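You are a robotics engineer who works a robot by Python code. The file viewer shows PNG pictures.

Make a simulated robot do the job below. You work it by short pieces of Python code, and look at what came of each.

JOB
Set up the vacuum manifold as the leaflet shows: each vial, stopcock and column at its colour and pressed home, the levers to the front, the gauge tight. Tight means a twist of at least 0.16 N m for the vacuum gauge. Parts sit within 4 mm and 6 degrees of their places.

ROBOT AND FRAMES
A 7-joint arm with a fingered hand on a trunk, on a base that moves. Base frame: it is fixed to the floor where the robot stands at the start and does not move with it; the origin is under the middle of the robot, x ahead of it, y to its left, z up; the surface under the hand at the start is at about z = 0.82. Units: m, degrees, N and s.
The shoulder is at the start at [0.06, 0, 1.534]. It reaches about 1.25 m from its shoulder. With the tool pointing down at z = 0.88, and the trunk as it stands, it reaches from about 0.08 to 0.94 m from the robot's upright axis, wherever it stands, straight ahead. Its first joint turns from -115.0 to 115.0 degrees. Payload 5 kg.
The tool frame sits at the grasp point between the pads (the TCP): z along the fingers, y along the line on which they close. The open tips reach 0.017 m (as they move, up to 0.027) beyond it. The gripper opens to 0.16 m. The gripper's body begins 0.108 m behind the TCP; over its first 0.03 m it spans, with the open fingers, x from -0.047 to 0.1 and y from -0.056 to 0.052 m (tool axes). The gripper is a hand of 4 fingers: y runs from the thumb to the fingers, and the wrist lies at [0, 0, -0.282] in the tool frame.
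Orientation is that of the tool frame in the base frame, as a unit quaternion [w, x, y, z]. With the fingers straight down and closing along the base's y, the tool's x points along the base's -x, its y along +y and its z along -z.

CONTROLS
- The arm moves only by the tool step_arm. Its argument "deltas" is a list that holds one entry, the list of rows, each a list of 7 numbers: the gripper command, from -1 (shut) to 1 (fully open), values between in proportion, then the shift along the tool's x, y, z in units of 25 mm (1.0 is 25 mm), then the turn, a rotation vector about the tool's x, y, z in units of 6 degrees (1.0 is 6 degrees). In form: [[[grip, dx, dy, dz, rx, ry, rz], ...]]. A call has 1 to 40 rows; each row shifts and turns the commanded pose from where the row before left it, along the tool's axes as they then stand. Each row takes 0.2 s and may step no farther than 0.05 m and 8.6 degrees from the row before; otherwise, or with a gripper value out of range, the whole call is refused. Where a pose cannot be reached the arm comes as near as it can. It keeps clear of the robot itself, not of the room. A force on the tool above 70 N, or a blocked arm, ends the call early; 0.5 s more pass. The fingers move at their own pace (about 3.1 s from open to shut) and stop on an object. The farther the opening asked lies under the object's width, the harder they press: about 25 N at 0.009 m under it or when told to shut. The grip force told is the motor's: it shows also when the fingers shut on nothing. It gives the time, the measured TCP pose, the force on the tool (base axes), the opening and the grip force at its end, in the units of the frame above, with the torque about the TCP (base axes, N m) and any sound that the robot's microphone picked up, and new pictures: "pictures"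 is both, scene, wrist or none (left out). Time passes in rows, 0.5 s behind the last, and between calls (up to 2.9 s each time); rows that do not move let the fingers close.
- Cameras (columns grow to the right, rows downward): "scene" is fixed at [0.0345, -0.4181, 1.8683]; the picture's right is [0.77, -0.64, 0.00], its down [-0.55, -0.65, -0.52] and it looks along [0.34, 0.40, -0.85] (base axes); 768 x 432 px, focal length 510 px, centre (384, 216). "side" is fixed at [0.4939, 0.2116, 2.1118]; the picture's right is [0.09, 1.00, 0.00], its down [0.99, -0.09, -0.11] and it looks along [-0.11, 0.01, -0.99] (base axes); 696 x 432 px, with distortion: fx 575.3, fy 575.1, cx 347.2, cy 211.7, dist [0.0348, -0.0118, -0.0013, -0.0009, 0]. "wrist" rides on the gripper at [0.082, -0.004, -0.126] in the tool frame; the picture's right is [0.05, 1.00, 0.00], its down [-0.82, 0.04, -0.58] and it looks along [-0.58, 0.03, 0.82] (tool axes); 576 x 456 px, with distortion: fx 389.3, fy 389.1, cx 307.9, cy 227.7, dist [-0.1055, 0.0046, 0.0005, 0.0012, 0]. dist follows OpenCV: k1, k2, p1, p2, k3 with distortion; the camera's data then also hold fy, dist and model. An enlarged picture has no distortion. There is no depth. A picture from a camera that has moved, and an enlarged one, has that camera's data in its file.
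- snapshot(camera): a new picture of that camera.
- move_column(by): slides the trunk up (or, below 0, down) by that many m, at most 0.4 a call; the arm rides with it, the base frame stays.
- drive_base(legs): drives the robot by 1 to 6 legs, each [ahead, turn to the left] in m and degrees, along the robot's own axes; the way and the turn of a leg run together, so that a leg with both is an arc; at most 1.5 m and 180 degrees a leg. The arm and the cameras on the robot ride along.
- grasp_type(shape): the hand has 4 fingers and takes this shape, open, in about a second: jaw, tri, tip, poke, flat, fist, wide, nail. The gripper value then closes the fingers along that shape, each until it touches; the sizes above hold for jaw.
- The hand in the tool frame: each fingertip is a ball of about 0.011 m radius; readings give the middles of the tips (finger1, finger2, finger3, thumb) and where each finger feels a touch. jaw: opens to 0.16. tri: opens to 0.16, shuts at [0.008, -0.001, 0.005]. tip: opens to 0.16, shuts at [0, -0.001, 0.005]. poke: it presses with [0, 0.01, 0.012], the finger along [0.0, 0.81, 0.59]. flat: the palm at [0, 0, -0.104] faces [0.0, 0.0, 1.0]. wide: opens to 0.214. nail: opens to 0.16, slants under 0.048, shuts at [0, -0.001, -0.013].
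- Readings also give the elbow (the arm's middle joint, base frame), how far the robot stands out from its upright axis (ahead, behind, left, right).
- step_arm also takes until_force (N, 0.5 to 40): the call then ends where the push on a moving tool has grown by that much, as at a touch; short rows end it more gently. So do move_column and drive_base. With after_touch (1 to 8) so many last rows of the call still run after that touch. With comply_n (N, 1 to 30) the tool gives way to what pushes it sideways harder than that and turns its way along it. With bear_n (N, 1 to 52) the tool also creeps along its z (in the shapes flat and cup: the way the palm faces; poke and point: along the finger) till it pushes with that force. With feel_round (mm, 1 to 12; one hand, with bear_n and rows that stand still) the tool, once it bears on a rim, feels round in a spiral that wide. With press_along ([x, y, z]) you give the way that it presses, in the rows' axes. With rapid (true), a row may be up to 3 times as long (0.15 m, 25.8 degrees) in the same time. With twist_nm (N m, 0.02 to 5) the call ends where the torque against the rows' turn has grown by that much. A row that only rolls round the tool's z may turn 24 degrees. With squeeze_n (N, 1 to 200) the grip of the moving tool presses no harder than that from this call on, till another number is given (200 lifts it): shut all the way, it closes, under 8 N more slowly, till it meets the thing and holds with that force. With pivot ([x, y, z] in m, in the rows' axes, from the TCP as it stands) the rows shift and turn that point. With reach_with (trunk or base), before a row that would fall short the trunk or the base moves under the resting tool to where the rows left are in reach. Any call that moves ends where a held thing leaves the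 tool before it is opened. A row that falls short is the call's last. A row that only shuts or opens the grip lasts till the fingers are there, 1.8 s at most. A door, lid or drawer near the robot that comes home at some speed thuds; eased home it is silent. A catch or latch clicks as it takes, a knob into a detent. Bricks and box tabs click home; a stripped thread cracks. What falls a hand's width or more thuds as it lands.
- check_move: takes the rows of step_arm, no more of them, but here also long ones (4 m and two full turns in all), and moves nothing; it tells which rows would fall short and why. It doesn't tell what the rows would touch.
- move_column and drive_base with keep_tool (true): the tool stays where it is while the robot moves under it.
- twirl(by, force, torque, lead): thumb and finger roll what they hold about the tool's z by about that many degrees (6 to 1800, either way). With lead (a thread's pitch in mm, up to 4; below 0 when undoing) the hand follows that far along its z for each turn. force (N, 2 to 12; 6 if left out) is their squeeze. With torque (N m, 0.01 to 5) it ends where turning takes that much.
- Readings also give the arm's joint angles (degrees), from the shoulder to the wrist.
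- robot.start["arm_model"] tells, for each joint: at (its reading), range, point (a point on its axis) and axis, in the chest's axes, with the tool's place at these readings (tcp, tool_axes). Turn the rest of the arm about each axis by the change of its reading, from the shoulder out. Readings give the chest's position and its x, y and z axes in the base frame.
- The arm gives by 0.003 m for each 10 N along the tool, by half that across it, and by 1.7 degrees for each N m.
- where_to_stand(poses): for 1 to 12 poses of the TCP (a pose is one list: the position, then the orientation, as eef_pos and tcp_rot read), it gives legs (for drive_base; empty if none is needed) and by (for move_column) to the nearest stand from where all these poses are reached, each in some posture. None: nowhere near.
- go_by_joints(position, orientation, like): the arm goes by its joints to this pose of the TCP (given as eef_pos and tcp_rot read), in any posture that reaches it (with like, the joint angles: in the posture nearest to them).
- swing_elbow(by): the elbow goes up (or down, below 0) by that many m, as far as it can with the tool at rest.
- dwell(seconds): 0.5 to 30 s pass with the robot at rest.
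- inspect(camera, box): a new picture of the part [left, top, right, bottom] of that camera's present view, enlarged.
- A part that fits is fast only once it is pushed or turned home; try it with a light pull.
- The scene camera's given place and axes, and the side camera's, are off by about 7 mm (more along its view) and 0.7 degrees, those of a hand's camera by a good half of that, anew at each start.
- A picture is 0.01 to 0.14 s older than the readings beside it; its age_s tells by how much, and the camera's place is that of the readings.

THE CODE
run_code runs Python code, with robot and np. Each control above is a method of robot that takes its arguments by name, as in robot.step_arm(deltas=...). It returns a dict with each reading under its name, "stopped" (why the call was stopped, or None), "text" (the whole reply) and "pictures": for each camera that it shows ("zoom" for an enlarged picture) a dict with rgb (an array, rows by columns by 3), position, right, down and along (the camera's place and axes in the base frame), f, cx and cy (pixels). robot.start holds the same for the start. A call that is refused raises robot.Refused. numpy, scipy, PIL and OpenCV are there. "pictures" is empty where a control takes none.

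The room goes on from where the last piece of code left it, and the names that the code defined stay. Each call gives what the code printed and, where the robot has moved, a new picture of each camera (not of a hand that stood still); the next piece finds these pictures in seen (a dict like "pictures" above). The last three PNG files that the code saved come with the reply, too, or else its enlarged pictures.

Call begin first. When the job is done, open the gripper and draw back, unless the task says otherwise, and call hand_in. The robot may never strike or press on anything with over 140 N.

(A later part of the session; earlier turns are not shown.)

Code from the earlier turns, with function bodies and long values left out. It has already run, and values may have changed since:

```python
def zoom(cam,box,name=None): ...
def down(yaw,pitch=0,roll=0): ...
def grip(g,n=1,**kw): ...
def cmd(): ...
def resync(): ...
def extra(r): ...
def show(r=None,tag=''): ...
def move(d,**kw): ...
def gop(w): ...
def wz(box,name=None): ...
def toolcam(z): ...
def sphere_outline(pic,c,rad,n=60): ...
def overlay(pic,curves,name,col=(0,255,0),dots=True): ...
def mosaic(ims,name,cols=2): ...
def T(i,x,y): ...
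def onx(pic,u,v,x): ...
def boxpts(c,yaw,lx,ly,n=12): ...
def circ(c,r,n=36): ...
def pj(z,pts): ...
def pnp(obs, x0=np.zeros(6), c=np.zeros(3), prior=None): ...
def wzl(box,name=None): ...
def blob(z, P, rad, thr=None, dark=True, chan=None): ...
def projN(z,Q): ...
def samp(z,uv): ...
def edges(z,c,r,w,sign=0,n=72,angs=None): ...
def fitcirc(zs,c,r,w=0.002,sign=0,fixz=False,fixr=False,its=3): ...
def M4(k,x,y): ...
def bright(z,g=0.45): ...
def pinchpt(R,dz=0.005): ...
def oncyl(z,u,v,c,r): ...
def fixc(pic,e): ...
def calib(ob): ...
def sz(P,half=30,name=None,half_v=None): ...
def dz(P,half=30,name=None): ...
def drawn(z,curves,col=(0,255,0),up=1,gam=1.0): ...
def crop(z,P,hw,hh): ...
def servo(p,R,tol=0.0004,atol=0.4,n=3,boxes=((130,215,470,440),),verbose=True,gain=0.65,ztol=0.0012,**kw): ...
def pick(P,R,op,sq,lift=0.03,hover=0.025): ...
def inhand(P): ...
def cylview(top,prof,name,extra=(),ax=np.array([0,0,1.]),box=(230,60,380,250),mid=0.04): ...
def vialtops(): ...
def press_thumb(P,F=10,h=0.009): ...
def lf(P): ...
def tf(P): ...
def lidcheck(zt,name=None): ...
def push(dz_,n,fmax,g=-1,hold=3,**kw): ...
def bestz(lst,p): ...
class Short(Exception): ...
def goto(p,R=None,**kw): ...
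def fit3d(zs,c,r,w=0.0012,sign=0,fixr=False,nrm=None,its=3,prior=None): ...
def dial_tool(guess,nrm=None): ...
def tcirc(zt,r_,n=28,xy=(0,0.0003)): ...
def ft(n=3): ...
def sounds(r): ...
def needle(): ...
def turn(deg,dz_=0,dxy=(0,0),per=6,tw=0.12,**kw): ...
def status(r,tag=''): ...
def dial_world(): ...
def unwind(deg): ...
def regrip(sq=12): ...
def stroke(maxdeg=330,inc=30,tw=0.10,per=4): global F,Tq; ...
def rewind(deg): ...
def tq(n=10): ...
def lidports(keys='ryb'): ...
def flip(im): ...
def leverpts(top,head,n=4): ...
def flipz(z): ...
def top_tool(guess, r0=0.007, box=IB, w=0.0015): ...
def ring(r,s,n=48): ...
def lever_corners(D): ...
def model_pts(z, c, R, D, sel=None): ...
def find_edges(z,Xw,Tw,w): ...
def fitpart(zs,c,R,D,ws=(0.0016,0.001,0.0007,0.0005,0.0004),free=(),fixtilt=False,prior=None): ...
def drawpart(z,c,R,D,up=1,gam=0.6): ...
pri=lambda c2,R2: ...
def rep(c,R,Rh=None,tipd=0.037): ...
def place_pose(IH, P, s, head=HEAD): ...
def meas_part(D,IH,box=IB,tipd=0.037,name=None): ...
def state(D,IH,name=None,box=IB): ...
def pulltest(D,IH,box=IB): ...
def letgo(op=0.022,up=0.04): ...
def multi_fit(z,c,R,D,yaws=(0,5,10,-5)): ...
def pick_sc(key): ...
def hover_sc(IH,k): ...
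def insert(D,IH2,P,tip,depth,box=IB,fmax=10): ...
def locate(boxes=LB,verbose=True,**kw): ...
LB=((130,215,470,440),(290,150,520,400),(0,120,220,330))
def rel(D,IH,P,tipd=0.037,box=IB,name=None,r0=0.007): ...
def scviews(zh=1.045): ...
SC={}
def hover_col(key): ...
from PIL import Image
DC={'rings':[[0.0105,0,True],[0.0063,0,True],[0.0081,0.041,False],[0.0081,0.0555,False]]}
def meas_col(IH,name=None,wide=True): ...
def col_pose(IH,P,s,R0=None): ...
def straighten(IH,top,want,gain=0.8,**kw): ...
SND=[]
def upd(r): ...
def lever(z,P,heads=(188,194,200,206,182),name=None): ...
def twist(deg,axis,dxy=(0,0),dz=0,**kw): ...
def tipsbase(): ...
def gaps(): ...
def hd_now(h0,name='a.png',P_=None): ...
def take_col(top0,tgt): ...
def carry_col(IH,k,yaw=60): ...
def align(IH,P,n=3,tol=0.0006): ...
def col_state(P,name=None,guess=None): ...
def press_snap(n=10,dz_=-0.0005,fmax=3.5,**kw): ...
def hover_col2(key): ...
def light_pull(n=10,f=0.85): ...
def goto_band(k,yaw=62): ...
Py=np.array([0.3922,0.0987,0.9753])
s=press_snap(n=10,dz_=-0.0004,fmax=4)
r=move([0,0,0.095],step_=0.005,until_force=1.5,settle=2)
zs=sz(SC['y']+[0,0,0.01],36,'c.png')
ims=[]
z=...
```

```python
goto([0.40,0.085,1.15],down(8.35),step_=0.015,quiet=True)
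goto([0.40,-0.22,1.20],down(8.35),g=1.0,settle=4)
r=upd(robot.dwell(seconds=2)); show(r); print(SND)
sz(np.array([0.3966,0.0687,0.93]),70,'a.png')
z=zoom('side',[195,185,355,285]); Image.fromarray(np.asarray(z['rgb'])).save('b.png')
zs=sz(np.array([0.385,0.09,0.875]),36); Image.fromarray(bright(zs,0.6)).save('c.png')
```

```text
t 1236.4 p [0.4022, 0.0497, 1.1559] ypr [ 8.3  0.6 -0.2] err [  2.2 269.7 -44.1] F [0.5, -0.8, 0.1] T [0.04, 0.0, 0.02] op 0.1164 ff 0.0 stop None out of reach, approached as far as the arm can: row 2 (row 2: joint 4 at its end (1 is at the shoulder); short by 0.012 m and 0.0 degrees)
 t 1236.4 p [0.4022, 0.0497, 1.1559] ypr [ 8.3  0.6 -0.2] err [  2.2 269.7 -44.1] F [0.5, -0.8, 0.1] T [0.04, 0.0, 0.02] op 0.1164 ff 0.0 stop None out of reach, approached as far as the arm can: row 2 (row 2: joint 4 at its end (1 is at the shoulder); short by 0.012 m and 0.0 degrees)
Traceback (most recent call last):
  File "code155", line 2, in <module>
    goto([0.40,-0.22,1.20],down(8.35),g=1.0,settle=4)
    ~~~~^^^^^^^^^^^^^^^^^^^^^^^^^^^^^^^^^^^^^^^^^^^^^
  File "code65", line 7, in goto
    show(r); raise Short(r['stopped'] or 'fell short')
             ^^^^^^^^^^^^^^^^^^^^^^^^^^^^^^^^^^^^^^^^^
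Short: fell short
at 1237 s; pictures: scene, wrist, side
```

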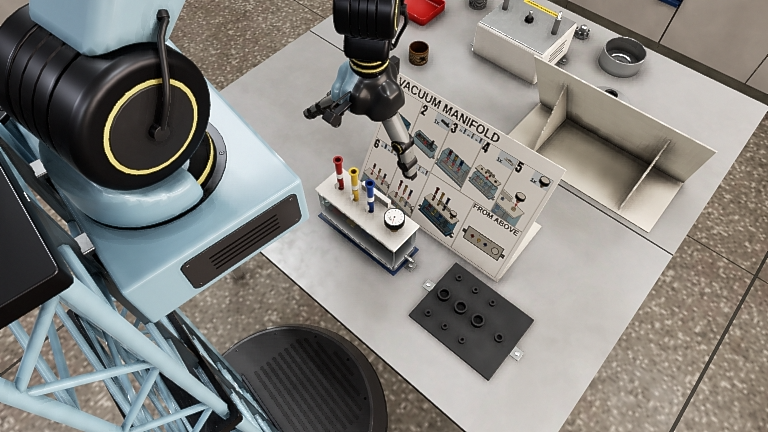

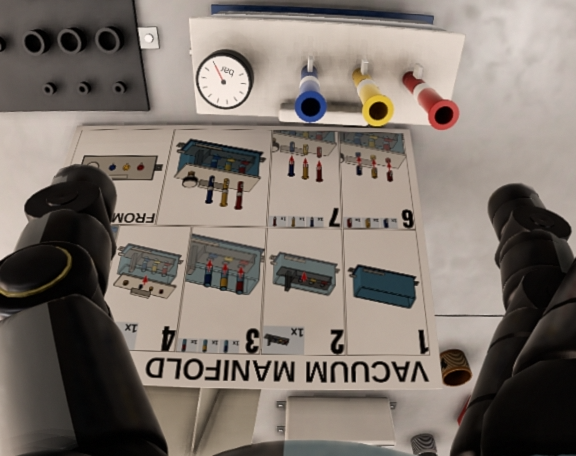

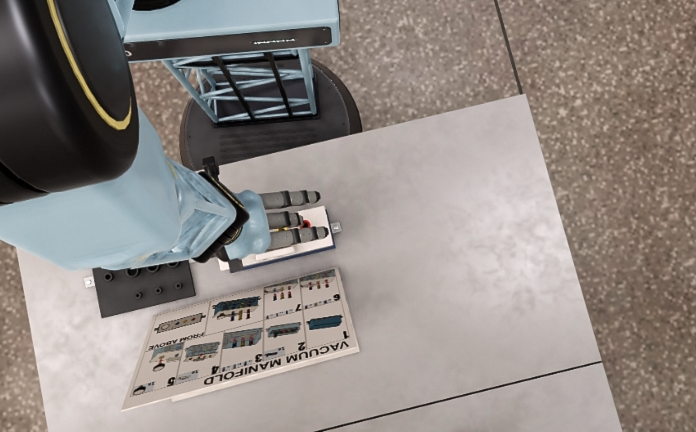

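```python
resync()
goto([0.43,0.03,1.14],down(8.35),g=1.0,step_=0.015,quiet=True)
goto([0.43,-0.28,1.14],down(8.35),g=1.0,settle=4)
r=upd(robot.dwell(seconds=2)); show(r); print(SND)
sz(np.array([0.3966,0.0687,0.93]),70,'a.png')
z=zoom('side',[195,185,355,285]); Image.fromarray(np.asarray(z['rgb'])).save('b.png')
zs=sz(np.array([0.385,0.09,0.875]),36); Image.fromarray(bright(zs,0.6)).save('c.png')
```

```text
t 1241.6 p [0.4291, -0.2807, 1.1394] ypr [ 8.4 -0.1 -0. ] err [-0.9 -0.7 -0.6] F [0.03, -0.14, -0.09] T [-0.02, -0.01, -0.01] op 0.16 ff 0.1 stop None 
 t 1243.6 p [0.4291, -0.2809, 1.1394] ypr [ 8.4 -0.1 -0.1] err [-0.9 -0.7 -0.6] F [0.07, 0.09, 0.01] T [-0.02, 0.0, 0.02] op 0.16 ff 0.0 stop None 
[(976.6, 'heard: snap'), (991.7, 'heard: pop'), (1023.5, 'heard: snap'), (1088.1, 'heard: snap, pop'), (1115.0, 'heard: snap'), (1170.7, 'heard: snap'), (1195.0, 'heard: pop'), (1214.1, 'heard: snap')]
at 1244 s; pictures: scene, wrist, side, a.png, b.png, c.png
```

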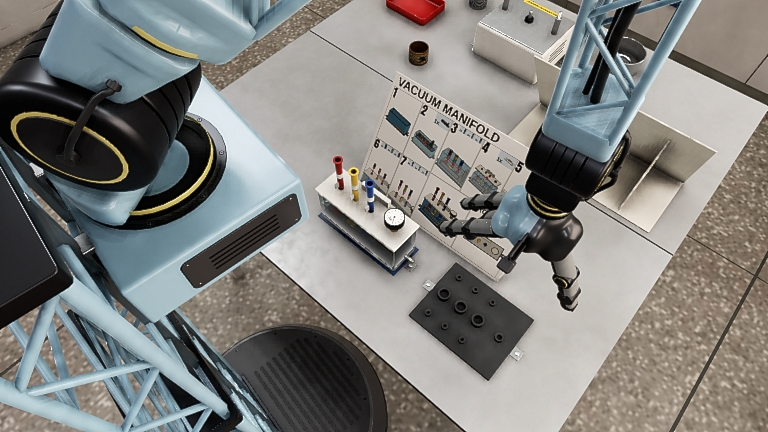

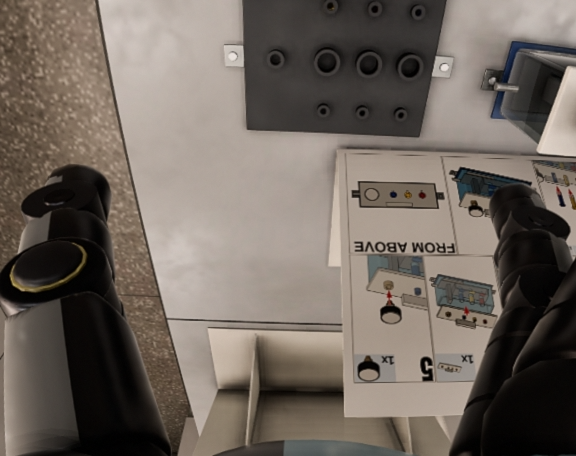

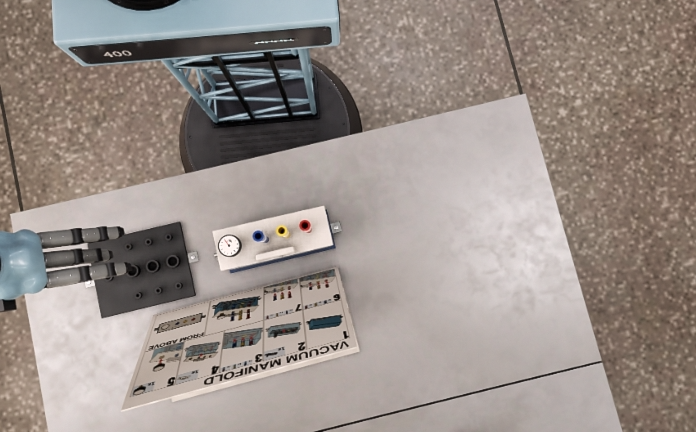

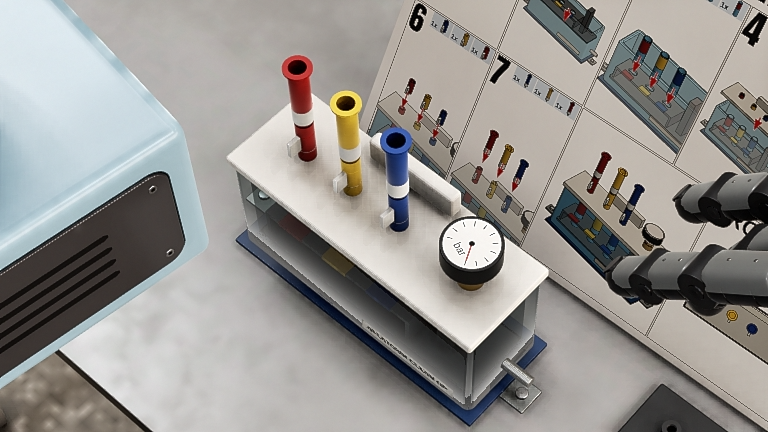

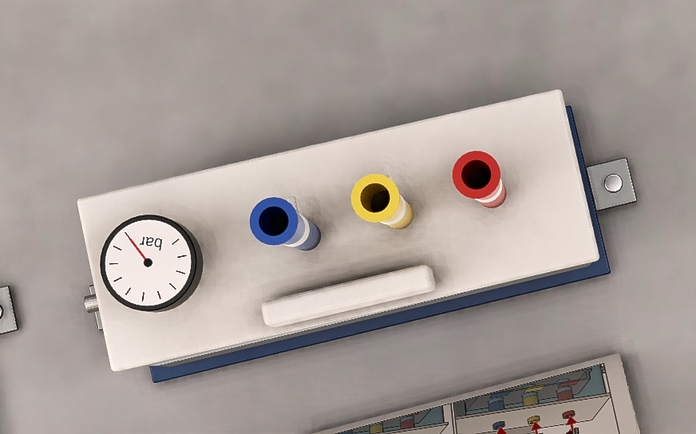

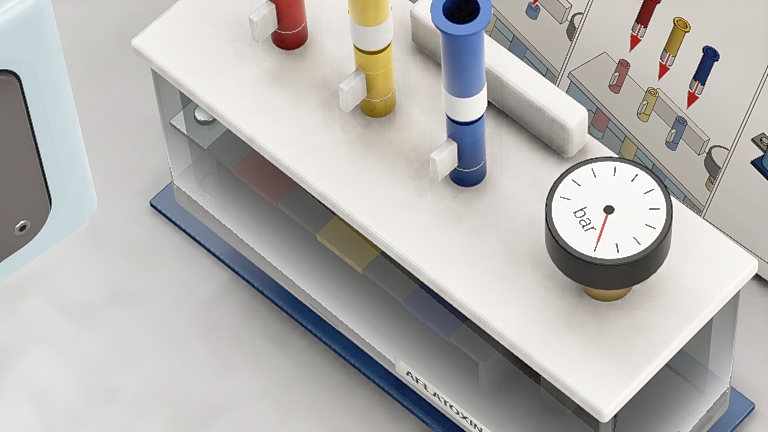

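Request:
hand_in()

```text
Handed in.
```

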